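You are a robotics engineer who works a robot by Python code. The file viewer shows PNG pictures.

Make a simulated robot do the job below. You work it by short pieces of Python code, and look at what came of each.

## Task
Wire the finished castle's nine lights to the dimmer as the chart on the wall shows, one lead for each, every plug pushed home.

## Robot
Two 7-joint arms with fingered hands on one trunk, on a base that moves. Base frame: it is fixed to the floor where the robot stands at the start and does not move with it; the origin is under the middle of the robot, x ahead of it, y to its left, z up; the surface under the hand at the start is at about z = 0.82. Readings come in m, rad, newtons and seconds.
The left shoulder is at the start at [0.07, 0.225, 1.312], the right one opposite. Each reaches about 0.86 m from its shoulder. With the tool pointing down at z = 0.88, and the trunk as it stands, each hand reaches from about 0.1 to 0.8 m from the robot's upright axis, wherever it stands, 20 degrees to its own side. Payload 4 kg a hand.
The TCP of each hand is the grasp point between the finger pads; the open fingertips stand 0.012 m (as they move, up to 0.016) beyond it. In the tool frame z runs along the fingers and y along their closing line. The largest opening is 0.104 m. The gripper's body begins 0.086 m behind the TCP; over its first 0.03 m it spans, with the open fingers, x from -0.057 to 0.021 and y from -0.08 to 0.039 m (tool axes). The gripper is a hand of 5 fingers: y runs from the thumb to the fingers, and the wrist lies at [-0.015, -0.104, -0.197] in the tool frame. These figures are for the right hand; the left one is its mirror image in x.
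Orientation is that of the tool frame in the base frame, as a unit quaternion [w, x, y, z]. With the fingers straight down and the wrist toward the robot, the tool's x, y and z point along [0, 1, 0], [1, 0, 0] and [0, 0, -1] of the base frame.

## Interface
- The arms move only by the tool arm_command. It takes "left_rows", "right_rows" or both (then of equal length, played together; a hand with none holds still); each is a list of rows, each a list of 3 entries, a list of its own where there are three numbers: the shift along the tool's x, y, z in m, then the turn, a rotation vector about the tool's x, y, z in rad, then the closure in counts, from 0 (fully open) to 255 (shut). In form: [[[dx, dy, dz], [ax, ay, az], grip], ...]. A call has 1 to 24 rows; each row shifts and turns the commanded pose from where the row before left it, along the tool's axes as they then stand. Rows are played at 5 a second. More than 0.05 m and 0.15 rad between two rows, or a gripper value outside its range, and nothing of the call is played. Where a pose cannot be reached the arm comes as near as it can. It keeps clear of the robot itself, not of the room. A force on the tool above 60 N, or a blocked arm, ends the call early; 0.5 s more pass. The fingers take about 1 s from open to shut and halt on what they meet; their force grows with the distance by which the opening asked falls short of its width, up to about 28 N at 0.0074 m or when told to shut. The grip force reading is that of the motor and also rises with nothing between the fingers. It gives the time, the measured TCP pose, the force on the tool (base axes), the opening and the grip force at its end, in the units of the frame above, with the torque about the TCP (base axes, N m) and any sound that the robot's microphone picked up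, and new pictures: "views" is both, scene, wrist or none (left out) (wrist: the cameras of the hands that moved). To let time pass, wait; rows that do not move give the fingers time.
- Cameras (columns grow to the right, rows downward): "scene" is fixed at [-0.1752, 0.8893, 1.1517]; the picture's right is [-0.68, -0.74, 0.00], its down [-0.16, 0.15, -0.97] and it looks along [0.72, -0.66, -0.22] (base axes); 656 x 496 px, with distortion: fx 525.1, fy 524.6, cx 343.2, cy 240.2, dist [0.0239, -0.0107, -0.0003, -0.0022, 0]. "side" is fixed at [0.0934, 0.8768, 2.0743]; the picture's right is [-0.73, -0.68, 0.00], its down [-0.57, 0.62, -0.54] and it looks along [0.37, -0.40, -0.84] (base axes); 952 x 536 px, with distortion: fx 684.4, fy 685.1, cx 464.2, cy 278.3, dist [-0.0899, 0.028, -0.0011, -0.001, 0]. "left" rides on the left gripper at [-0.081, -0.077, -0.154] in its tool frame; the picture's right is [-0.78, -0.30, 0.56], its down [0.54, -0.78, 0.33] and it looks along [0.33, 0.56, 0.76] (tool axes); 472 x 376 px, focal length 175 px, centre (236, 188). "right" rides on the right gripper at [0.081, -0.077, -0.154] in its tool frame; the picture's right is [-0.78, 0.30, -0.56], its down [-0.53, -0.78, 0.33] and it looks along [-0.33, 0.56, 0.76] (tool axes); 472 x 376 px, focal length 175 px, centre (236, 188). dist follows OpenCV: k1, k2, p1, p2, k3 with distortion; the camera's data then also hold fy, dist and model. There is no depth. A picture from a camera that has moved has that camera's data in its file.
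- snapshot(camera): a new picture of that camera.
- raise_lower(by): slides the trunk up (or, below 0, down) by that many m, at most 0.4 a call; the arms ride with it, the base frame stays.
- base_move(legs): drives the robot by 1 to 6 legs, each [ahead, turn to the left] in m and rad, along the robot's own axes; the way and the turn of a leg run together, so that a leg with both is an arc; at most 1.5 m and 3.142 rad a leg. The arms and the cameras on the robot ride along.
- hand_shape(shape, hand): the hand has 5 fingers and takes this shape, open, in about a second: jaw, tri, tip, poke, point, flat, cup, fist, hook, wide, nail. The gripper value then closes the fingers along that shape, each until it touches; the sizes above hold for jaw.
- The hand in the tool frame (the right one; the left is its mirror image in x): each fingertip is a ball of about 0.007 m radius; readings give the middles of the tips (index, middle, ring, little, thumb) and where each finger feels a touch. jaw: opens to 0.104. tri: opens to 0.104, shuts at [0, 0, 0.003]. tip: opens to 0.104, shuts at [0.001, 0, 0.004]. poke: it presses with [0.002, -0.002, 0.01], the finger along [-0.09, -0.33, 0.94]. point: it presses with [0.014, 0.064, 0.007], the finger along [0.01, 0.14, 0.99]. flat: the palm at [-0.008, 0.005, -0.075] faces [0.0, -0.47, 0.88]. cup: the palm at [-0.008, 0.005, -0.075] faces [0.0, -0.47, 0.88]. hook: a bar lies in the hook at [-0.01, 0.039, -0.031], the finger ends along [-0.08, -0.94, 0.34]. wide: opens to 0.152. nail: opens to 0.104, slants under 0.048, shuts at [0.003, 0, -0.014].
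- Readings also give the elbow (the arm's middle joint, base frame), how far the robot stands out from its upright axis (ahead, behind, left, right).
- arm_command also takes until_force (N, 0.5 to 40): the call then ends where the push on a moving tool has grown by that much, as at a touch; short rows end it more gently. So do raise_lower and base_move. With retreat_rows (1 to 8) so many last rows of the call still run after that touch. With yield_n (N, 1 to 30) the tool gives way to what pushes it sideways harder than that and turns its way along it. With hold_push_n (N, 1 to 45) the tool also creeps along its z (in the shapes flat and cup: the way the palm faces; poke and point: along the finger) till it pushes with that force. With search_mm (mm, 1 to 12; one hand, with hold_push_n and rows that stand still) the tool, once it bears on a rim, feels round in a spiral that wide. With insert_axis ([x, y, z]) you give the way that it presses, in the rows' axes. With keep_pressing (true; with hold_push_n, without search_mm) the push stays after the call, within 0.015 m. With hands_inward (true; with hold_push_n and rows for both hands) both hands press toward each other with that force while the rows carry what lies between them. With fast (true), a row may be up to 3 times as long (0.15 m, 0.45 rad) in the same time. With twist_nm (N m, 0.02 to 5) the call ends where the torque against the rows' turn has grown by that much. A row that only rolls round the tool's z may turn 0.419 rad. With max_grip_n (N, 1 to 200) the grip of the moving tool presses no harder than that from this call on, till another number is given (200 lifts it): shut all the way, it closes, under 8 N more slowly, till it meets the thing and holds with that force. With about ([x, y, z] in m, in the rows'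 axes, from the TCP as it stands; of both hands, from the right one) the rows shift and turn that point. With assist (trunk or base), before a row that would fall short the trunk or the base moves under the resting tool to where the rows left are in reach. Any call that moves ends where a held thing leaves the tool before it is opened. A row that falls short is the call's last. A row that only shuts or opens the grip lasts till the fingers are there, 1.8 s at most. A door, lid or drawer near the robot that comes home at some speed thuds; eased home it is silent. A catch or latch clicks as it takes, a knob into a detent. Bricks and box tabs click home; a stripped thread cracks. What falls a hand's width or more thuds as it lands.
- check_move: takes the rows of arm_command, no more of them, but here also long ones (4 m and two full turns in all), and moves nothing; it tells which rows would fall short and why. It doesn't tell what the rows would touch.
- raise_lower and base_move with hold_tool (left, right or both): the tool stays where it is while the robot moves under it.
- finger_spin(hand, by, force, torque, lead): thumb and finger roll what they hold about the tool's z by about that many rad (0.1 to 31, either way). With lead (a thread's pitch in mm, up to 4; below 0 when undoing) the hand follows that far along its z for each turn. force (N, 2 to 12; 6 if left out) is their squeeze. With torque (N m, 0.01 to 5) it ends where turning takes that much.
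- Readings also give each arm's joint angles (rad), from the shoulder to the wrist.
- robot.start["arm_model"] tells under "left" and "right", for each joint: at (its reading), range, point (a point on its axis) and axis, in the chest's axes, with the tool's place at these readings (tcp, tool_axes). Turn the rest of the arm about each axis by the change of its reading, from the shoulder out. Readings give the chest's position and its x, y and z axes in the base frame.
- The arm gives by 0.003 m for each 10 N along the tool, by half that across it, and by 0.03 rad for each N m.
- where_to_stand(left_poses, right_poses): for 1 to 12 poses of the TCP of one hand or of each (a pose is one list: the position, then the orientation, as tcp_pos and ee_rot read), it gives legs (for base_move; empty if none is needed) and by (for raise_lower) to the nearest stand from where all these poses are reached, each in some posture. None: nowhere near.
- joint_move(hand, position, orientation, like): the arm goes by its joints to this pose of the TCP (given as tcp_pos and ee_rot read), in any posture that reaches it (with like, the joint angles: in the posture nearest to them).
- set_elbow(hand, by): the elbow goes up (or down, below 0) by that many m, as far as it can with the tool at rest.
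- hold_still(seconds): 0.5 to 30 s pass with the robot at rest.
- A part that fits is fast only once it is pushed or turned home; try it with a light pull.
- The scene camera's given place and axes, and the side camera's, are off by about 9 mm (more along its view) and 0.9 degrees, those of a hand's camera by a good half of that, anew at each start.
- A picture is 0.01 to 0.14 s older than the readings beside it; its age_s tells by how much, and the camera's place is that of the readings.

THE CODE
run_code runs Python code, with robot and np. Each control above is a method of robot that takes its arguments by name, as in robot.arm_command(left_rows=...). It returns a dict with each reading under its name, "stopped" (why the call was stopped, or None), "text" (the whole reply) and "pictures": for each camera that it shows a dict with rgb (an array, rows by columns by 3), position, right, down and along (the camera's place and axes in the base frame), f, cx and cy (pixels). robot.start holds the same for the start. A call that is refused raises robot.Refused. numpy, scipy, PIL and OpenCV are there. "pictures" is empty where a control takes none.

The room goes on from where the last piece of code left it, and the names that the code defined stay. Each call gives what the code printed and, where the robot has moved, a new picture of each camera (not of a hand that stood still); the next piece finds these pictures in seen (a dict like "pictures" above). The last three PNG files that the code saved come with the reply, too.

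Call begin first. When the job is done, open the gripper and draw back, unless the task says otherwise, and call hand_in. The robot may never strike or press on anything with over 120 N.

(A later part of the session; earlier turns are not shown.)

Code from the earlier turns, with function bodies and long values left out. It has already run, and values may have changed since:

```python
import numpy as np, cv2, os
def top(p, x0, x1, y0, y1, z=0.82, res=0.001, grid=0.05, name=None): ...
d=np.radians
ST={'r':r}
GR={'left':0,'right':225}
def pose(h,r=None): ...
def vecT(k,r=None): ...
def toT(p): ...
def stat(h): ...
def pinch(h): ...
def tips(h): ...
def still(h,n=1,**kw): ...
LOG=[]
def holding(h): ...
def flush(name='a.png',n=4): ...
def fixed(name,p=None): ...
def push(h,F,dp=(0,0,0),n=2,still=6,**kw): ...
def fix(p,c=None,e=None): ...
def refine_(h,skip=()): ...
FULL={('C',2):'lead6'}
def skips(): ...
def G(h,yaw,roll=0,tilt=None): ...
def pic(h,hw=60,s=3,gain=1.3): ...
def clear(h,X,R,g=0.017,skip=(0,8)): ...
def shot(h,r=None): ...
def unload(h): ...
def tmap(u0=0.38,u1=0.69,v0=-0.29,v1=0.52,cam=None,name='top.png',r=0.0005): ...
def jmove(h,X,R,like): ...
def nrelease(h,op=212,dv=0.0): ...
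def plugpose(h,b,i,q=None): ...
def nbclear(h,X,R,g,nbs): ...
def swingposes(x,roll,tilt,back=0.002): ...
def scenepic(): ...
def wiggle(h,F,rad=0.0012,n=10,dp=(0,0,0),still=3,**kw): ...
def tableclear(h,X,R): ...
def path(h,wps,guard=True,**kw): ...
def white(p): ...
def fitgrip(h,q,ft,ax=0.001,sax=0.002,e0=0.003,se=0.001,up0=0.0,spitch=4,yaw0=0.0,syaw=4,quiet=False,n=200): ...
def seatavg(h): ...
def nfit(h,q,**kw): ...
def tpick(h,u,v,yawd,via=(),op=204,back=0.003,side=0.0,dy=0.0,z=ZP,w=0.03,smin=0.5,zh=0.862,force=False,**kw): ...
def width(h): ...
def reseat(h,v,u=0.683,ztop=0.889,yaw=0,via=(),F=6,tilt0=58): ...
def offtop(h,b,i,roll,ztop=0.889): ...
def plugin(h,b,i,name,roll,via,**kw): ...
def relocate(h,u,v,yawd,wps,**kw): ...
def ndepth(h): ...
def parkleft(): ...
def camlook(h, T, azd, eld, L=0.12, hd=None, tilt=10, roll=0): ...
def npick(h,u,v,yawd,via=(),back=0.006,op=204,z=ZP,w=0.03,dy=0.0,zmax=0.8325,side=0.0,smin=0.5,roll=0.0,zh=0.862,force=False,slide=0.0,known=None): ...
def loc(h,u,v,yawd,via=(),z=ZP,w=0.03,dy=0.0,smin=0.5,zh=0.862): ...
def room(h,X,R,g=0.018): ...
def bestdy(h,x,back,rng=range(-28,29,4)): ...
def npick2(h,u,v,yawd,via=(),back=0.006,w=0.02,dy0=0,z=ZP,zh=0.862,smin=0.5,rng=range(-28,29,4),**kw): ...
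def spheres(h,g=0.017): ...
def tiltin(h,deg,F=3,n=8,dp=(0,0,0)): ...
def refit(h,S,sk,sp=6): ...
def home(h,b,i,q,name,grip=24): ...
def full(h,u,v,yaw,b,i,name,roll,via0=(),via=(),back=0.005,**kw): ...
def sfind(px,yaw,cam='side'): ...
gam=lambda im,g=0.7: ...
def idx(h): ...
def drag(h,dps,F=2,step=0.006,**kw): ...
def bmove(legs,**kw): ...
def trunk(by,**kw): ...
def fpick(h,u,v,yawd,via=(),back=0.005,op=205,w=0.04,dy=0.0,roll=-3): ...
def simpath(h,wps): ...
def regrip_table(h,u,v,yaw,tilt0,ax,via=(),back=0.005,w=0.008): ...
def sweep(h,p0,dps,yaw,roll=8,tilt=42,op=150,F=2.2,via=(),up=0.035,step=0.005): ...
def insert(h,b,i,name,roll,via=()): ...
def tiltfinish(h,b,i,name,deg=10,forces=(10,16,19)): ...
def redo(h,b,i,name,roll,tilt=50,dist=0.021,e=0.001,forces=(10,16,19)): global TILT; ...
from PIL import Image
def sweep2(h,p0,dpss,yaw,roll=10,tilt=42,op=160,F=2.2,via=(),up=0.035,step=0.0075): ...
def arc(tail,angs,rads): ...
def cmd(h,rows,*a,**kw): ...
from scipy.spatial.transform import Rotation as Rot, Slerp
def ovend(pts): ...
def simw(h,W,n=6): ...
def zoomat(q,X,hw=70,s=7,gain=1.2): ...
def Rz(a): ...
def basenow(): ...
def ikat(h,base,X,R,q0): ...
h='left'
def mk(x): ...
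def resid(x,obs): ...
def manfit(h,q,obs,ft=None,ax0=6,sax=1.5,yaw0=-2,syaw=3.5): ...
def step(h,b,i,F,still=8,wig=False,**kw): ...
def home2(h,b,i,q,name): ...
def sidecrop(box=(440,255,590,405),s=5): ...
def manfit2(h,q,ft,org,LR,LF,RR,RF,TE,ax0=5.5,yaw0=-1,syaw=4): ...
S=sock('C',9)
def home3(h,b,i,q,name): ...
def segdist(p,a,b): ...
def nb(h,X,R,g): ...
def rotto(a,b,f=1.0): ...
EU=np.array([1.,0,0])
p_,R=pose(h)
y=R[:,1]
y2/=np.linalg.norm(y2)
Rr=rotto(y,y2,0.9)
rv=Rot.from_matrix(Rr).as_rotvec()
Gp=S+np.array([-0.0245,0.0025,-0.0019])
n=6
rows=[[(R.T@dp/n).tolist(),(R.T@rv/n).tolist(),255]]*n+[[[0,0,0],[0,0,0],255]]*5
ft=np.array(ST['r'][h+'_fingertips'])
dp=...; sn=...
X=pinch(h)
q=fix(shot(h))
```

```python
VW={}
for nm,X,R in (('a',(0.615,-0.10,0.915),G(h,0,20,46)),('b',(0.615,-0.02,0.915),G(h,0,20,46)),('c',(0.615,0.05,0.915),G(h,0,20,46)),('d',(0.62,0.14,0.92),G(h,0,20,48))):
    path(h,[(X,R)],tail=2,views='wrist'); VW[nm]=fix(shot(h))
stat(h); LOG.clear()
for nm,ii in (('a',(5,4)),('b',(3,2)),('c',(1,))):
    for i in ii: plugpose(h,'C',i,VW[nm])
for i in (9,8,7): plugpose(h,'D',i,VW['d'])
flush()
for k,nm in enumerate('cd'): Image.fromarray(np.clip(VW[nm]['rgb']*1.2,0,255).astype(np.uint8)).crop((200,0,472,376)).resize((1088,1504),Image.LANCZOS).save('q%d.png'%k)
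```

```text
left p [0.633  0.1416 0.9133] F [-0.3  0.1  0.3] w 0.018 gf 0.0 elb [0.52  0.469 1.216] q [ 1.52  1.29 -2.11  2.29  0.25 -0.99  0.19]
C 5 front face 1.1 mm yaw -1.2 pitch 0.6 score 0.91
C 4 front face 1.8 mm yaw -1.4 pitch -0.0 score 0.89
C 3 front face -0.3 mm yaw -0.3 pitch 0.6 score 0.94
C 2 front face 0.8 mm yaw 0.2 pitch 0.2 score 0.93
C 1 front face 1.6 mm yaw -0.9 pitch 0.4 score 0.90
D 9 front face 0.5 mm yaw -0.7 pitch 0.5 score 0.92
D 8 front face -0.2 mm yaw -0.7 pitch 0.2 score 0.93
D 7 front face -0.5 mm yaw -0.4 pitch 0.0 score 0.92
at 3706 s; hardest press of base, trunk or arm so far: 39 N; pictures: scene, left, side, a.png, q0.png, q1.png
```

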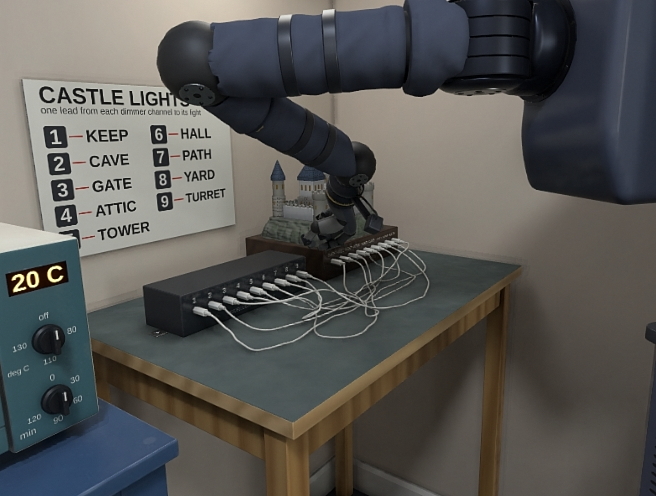

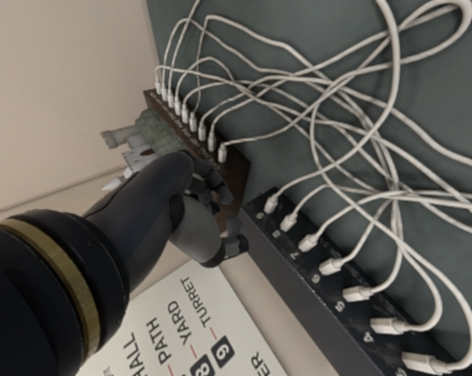

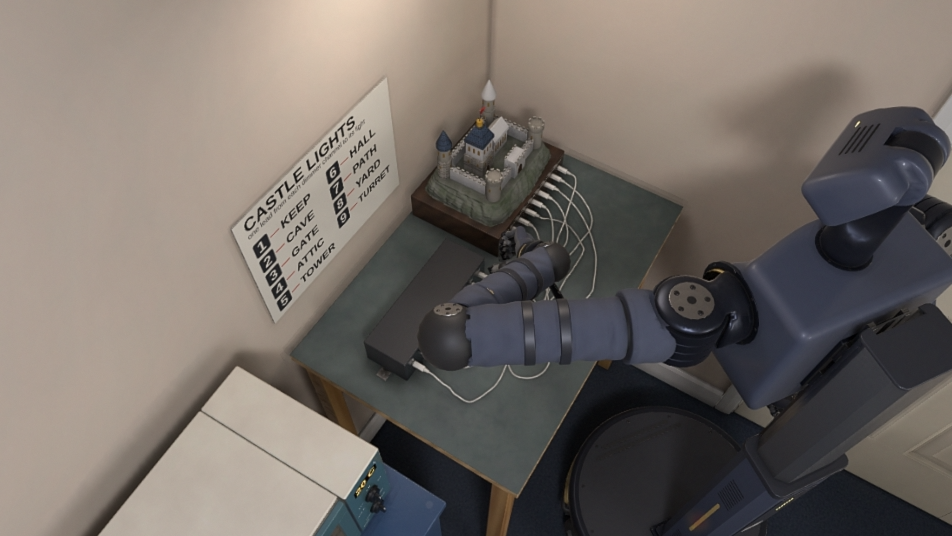

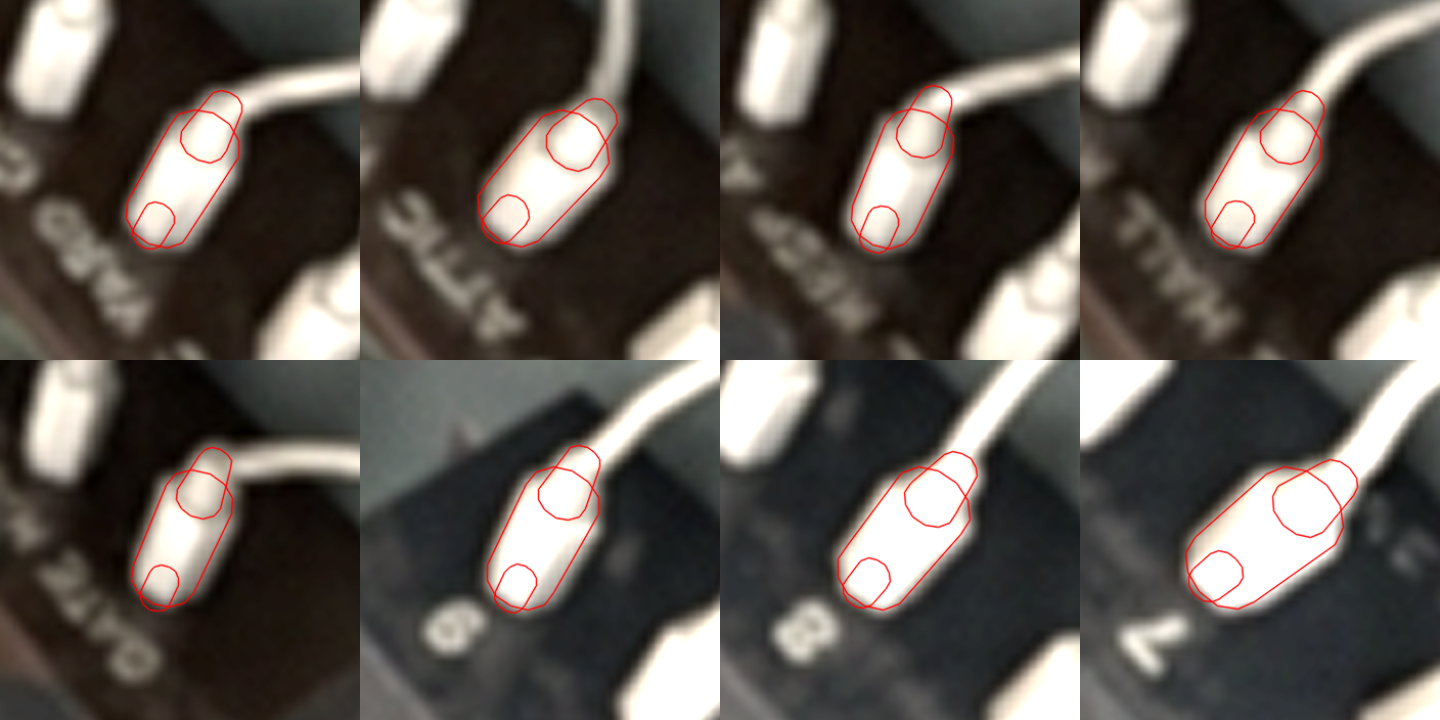

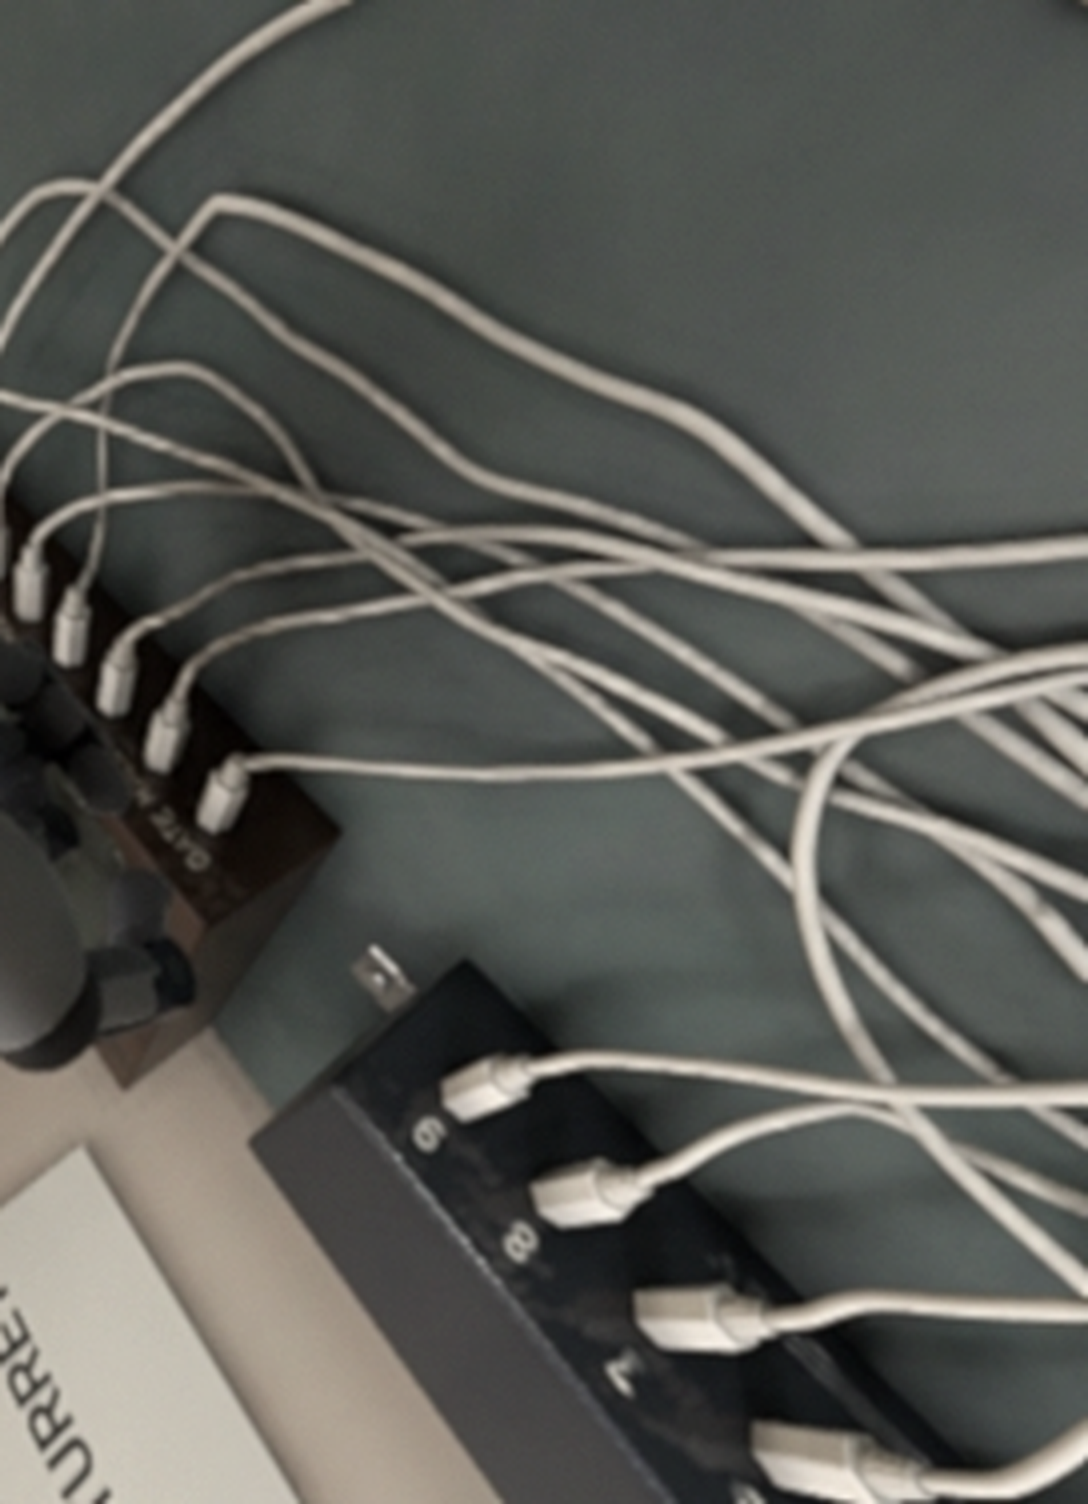

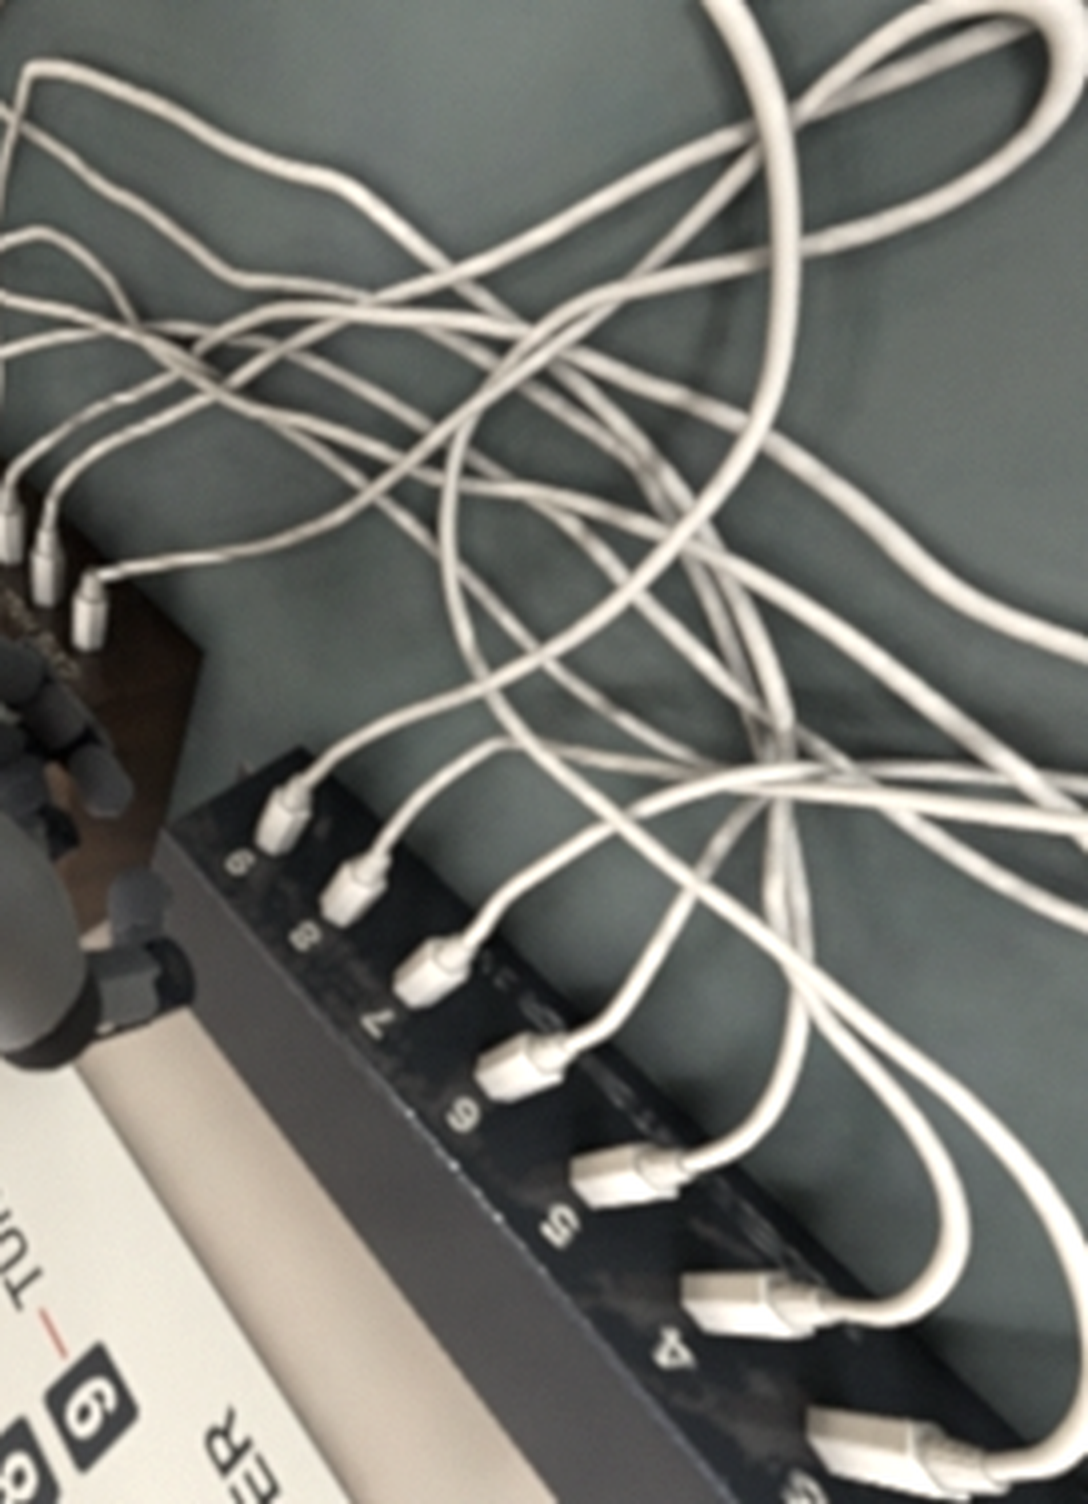

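```python
path(h,[((0.57,0.08,0.97),G(h,-15,10,45)),((0.51,-0.06,1.0),G(h,-35,5,45))],tail=0)
bmove([[-0.22,0],[0,float(d(33))],[0.13,0]]); stat(h); stat('right')
Wv=[((0.60,0.22,0.925),G(h,0,10,60)),((0.615,0.28,0.915),G(h,0,20,48)),((0.615,0.36,0.915),G(h,0,20,48)),((0.60,0.29,0.92),G(h,40,15,58)),((0.58,0.17,0.90),G(h,-25,0,50))]
simw(h,Wv)
```

```text
base [0.012 0.267] hd -3.1 None None [0.505, 0.27, 0.552, 0.37]
left p [0.5063 0.3518 0.9905] F [ 0.1 -0.3  0.1] w 0.018 gf 0.0 elb [0.31  0.735 1.248] q [ 1.67  0.93 -2.01  2.28  0.52 -0.64  0.05]
right p [ 0.0198 -0.054   0.401 ] F [-0.3 -0.9 -0.3] w 0.0204 gf 0.0 elb [-0.05   0.001  0.929] q [-0.42  0.14  0.01  0.66  0.25 -0.01 -0.26]
0 [ 1.37  0.42 -1.9   1.78  0.1  -0.78  0.18] 0.0 elb [0.4  0.59 1.17] wr [0.44 0.3  1.05] oven 0.19
1 [ 1.58  0.43 -2.05  1.73  0.6  -0.7  -0.04] 0.0 elb [0.4  0.59 1.23] wr [0.48 0.33 1.09] oven 0.20
2 [ 1.62  0.64 -2.12  1.82  0.58 -0.59 -0.11] 0.0 elb [0.37 0.66 1.24] wr [0.48 0.41 1.09] oven 0.19
3 [ 1.4   0.23 -1.92  1.68  0.37 -1.43  0.47] 0.0 elb [0.41 0.53 1.17] wr [0.43 0.24 1.06] oven 0.20
4 [ 1.47  0.38 -2.05  1.57  0.19 -0.07  0.21] 0.0 elb [0.4  0.58 1.19] wr [0.5  0.32 1.04] oven 0.19
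at 3713 s; hardest press of base, trunk or arm so far: 39 N; pictures: scene, right, left, side
```

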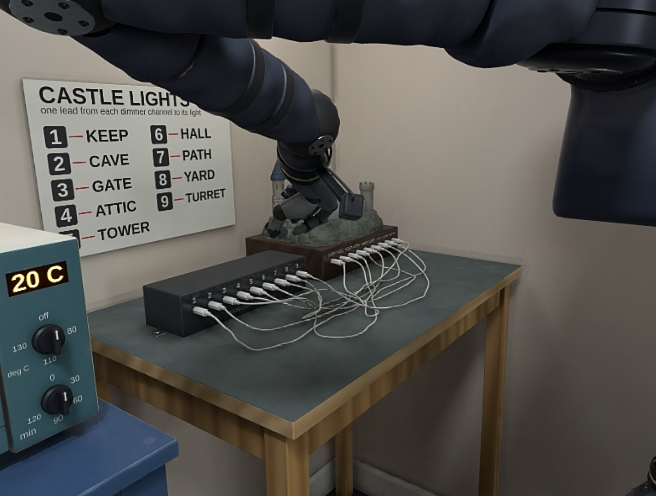

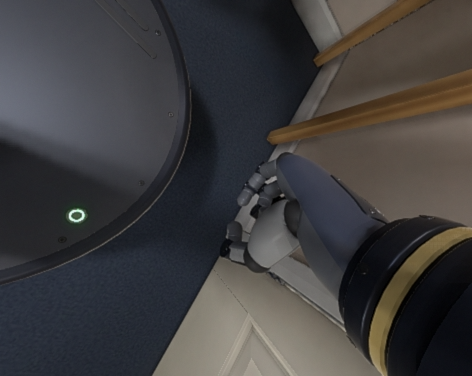

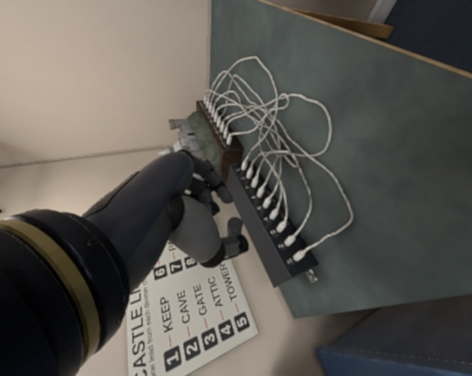

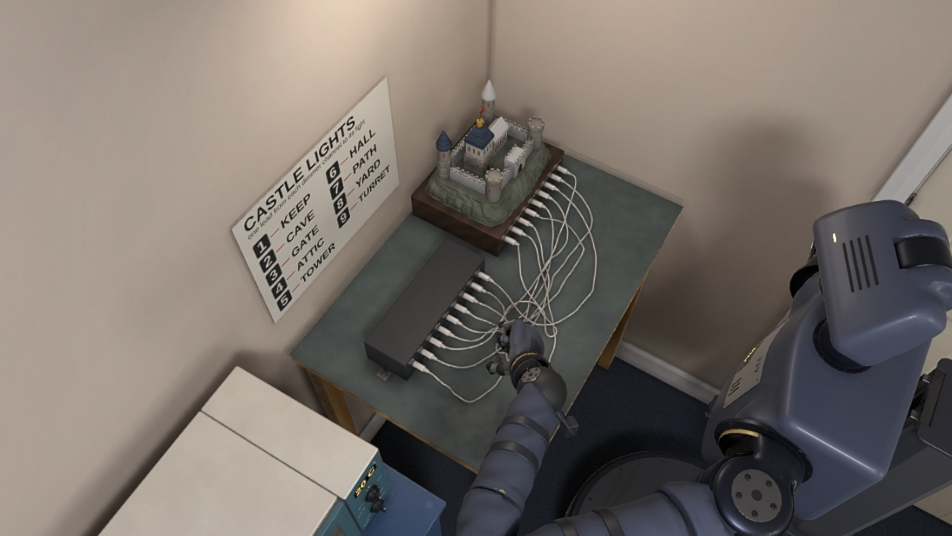

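```python
VV=[]
for X,R in Wv:
    path(h,[(X,R)],tail=2,views='wrist'); VV.append(fix(shot(h)))
LOG.clear()
for i in (6,5,4): plugpose(h,'D',i,VV[1])
for i in (3,2,1): plugpose(h,'D',i,VV[2])
LOG.clear()
K=np.array([0.545,0.205,0.83])
for k,j in enumerate((0,3,4)): print(VV[j]['position']); zoomat(VV[j],K,hw=75,s=7,gain=1.1).save('q%d.png'%k)
```

```text
D 6 front face -0.0 mm yaw 0.7 pitch -0.4 score 0.92
D 5 front face 0.7 mm yaw 0.7 pitch -0.4 score 0.94
D 4 front face 0.8 mm yaw -0.1 pitch 0.1 score 0.94
D 3 front face 0.8 mm yaw 0.9 pitch -0.9 score 0.91
D 2 front face -0.5 mm yaw 0.9 pitch -0.1 score 0.93
D 1 front face -1.2 mm yaw 1.0 pitch 0.1 score 0.94
[0.4365 0.3024 0.9436]
[0.423  0.2424 0.951 ]
[0.4703 0.3169 0.9334]
at 3722 s; hardest press of base, trunk or arm so far: 39 N; pictures: scene, left, side, q0.png, q1.png, q2.png
```

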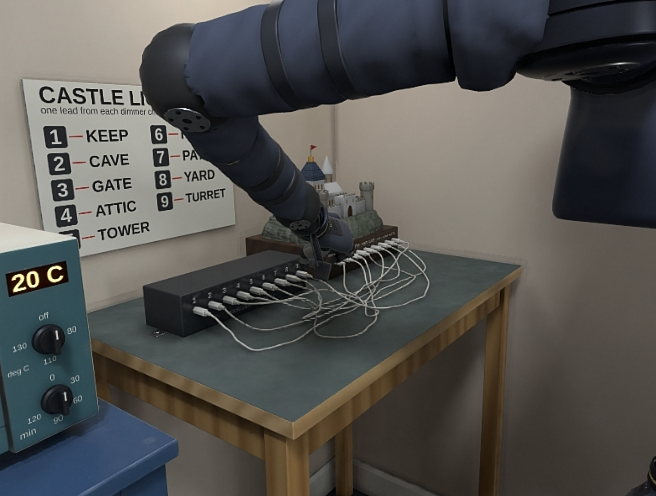

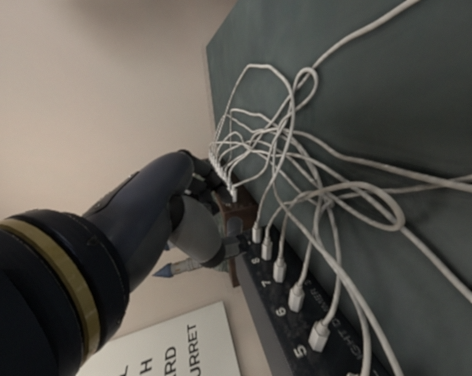

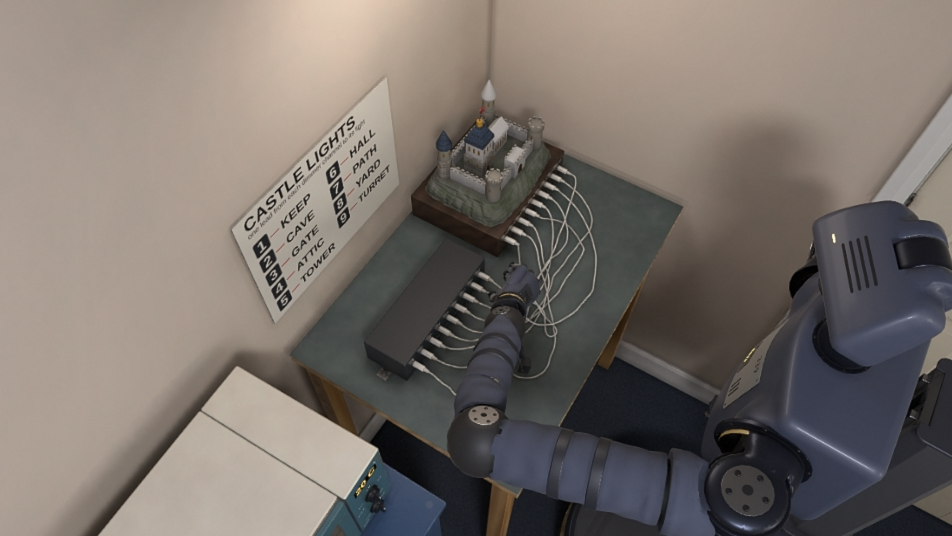

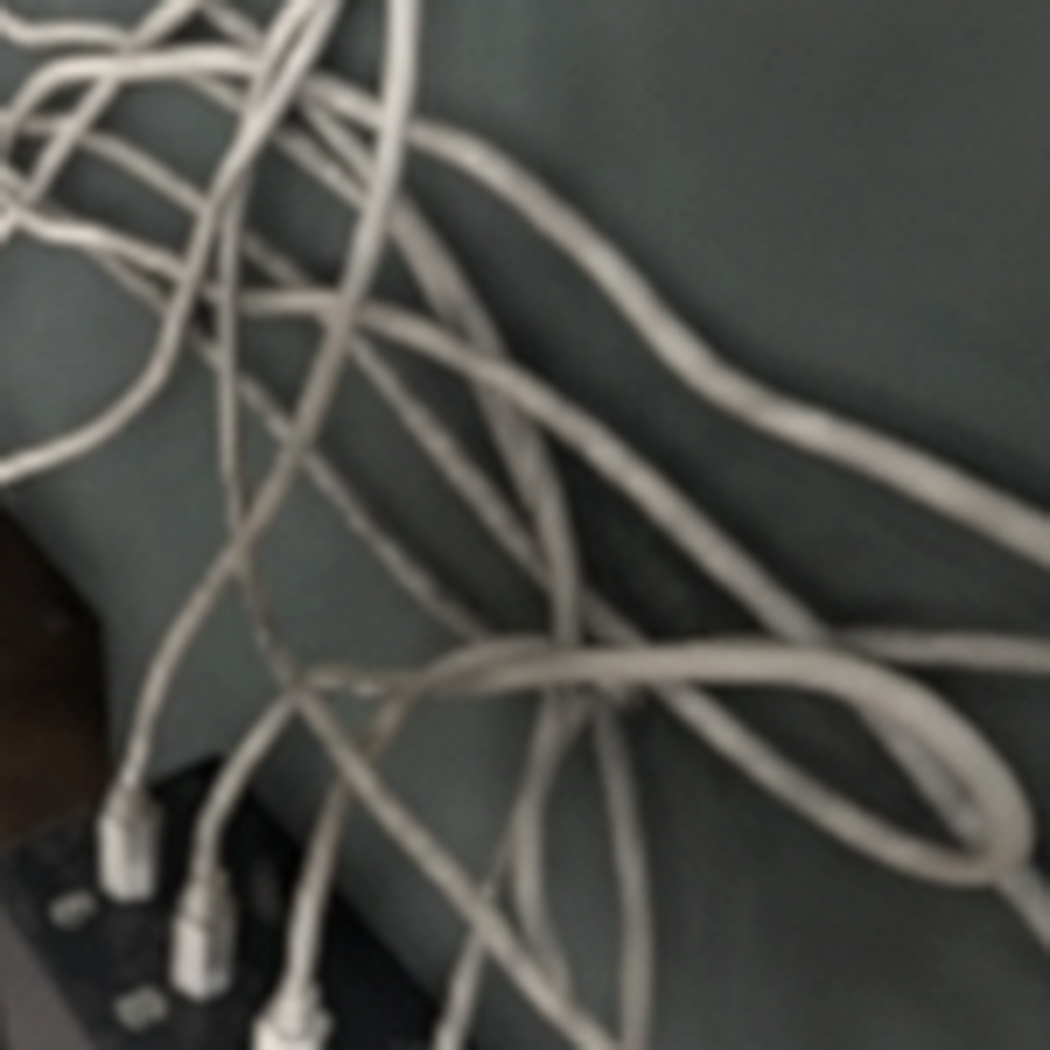

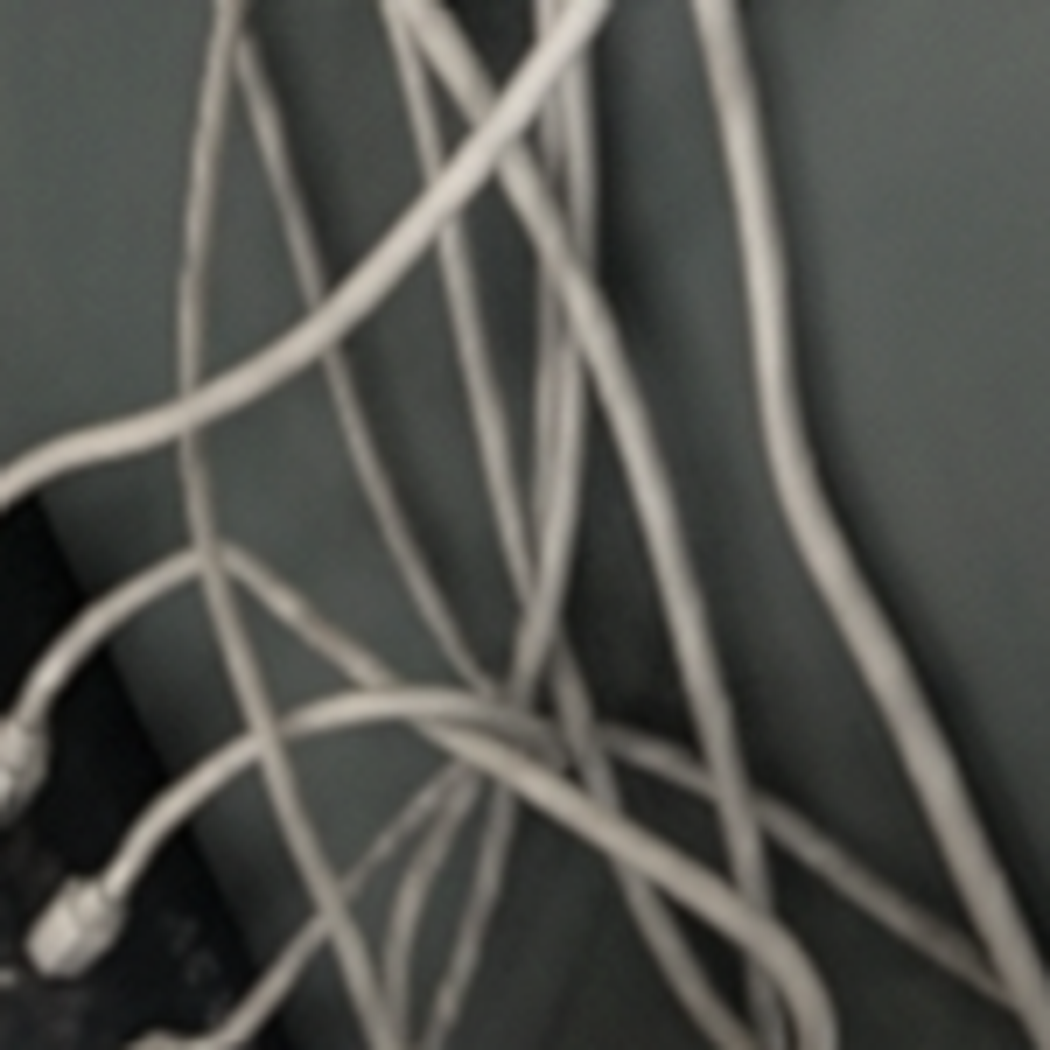

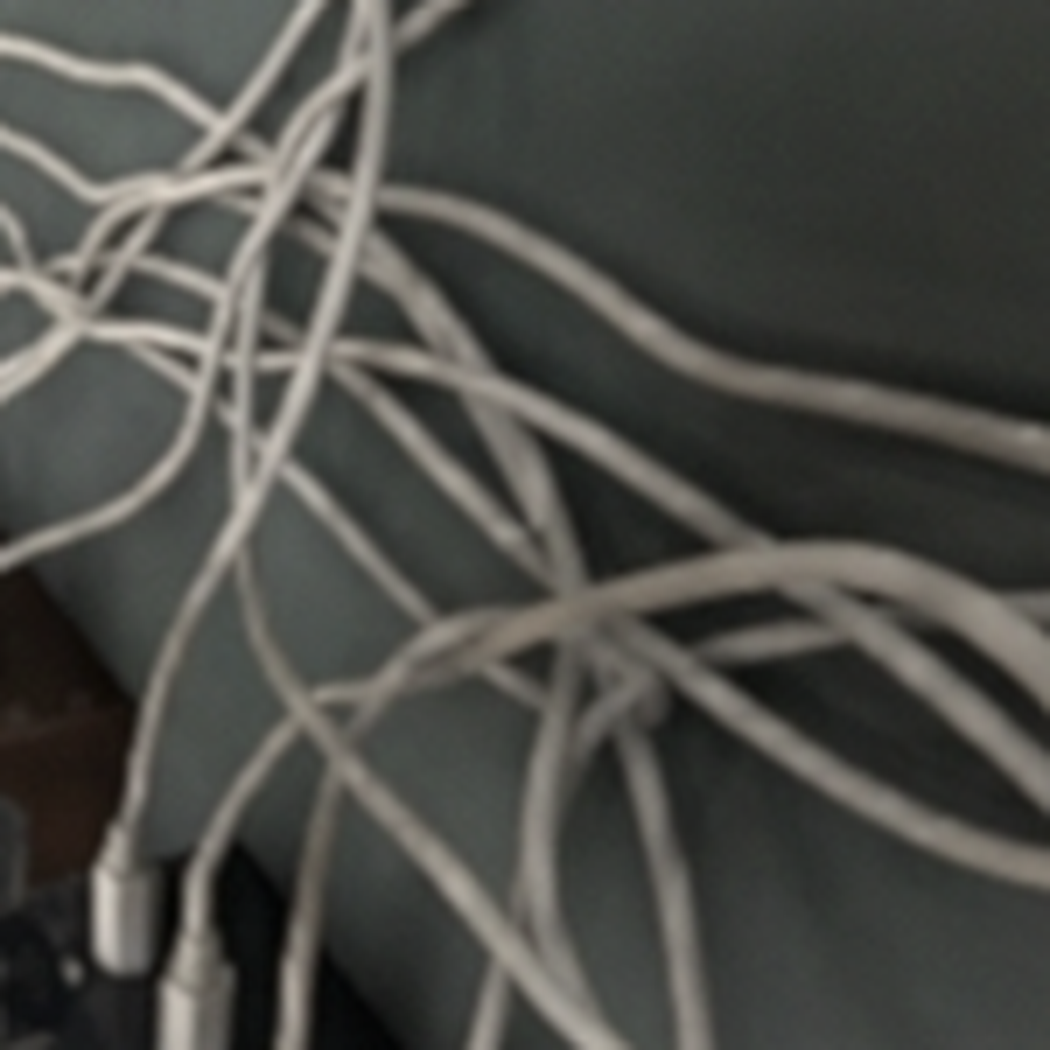

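```python
path(h,[((0.54,0.20,0.97),G(h,-10,5,45)),((0.50,0.26,1.03),G(h,0,0,45))],tail=0)
bmove([[-0.22,0]])
for hh in ('left','right'):
    r=robot.arm_command(**{hh+'_rows':[[[0,0,0],[0,0,0],0]]*2}); ST['r']=r; GR[hh]=0
r=robot.hold_still(seconds=8); ST['r']=r; print(r.get('heard'),r['left_grip_width'],r['right_grip_width'],[k for k in r if 'leant' in k]); stat('left'); stat('right')
cam=fixed('side',toT(robot.snapshot(camera='side')['pictures']['side']))
top(cam,0.60,0.70,-0.27,0.45,z=0.861,res=0.0004,grid=0.05,name='a.png')
tmap(0.34,0.69,-0.30,0.52,cam=cam,r=0.0005)
```

```text
base [-0.215  0.28 ] hd -3.0 None None [0.518, 0.27, 0.481, 0.37]
None 0.0994 0.0911 []
left p [0.2897 0.2717 1.0208] F [-0.2  0.1 -0.2] w 0.0994 gf 0.1 elb [0.147 0.667 1.275] q [ 1.76  0.64 -2.01  2.21  0.44 -0.73  0.41]
right p [-0.2    -0.0435  0.4015] F [ 0.4  0.4 -0.2] w 0.0911 gf 0.1 elb [-0.271  0.01   0.926] q [-0.42  0.14  0.01  0.66  0.26 -0.01 -0.27]
at 3746 s; hardest press of base, trunk or arm so far: 39 N; pictures: scene, right, left, side, a.png, top.png
```

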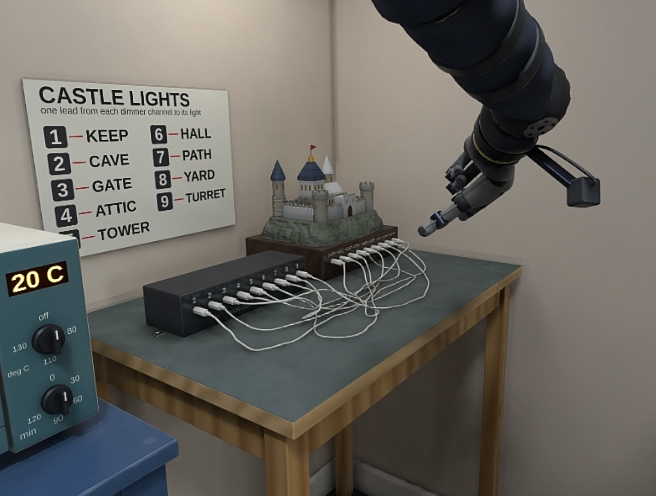

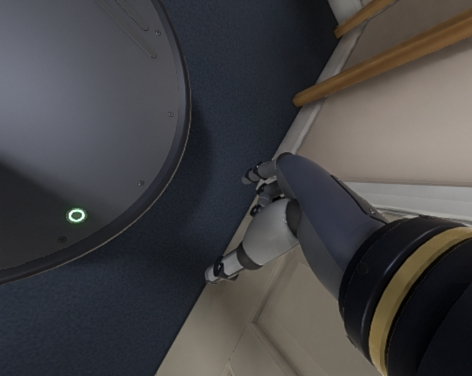

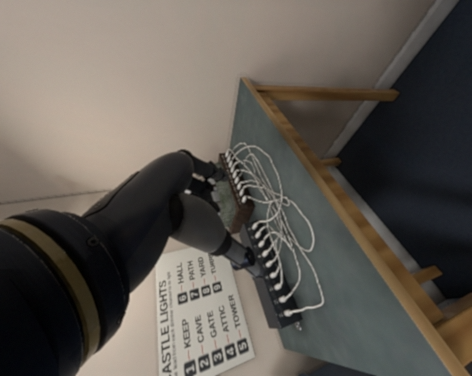

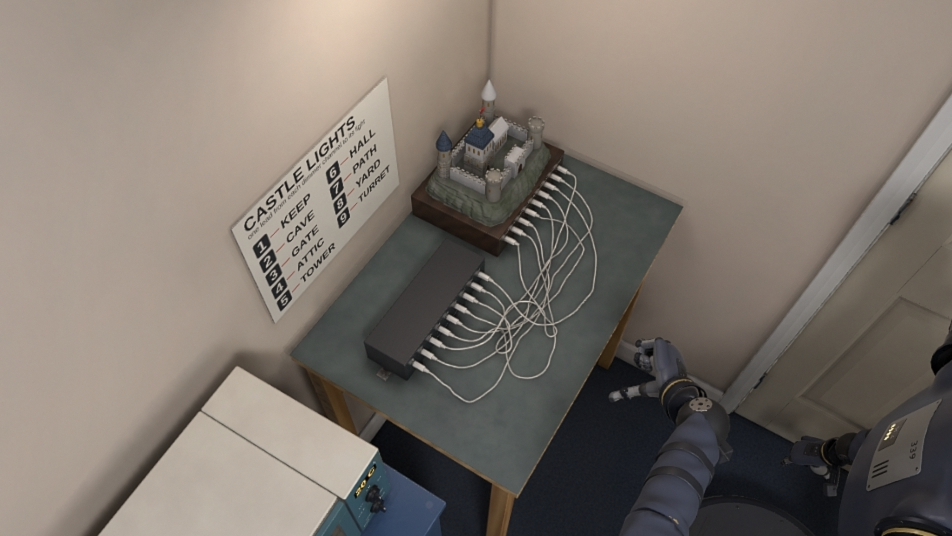

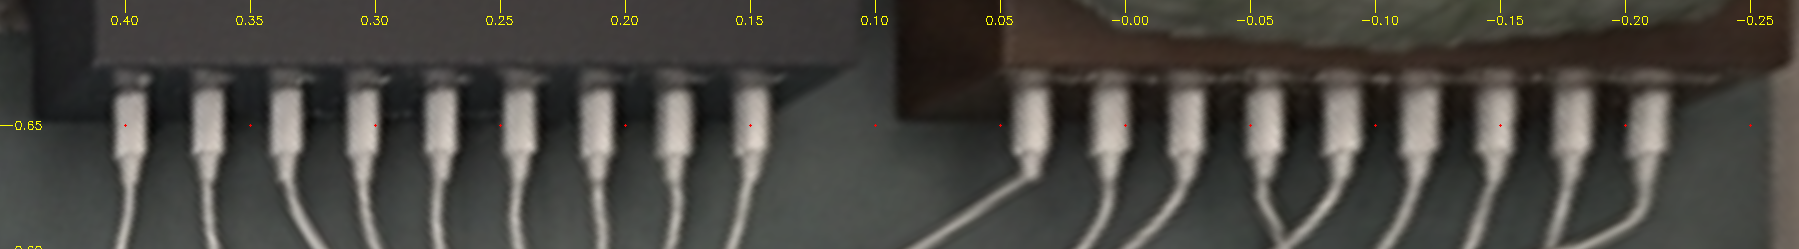

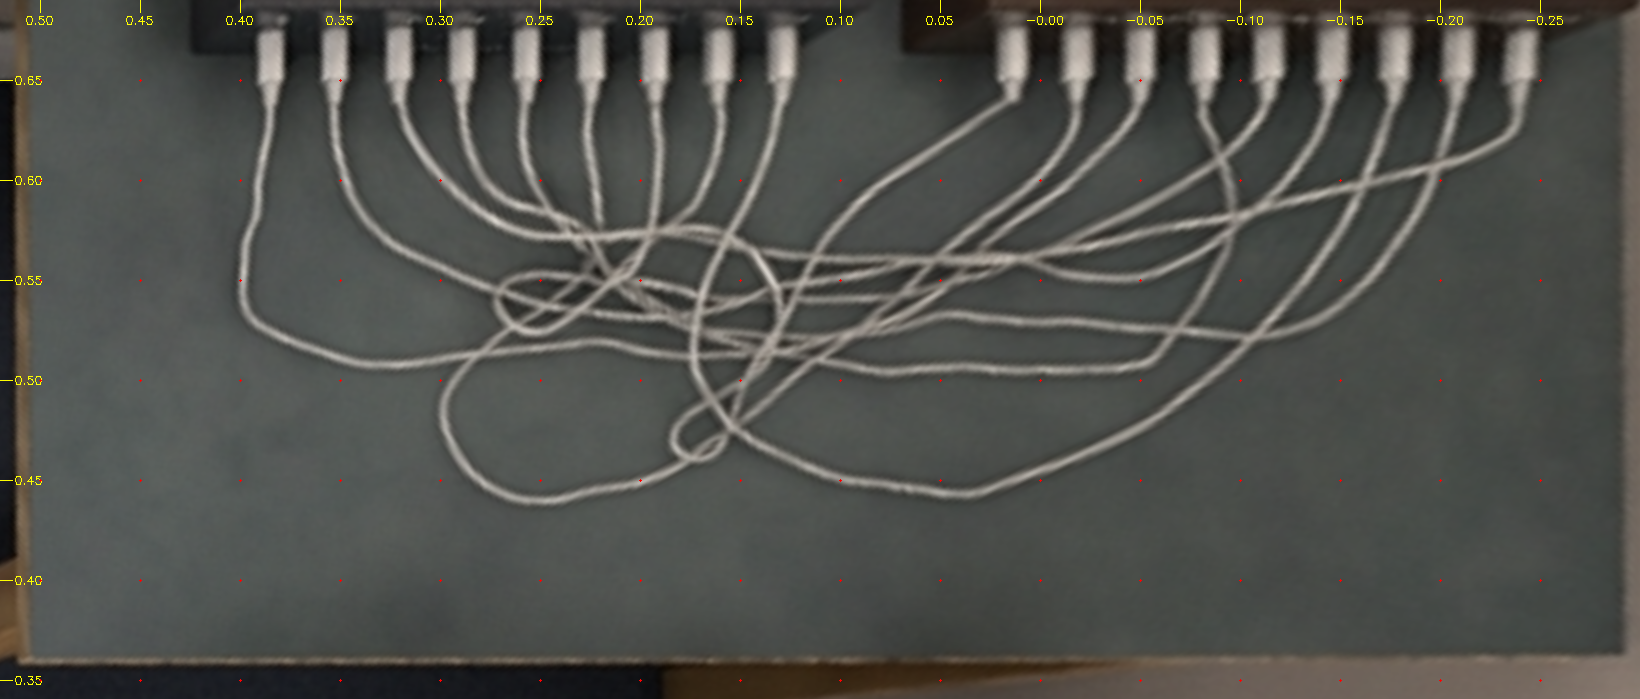

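Request:
hand_in()

```text
Handed in.
```

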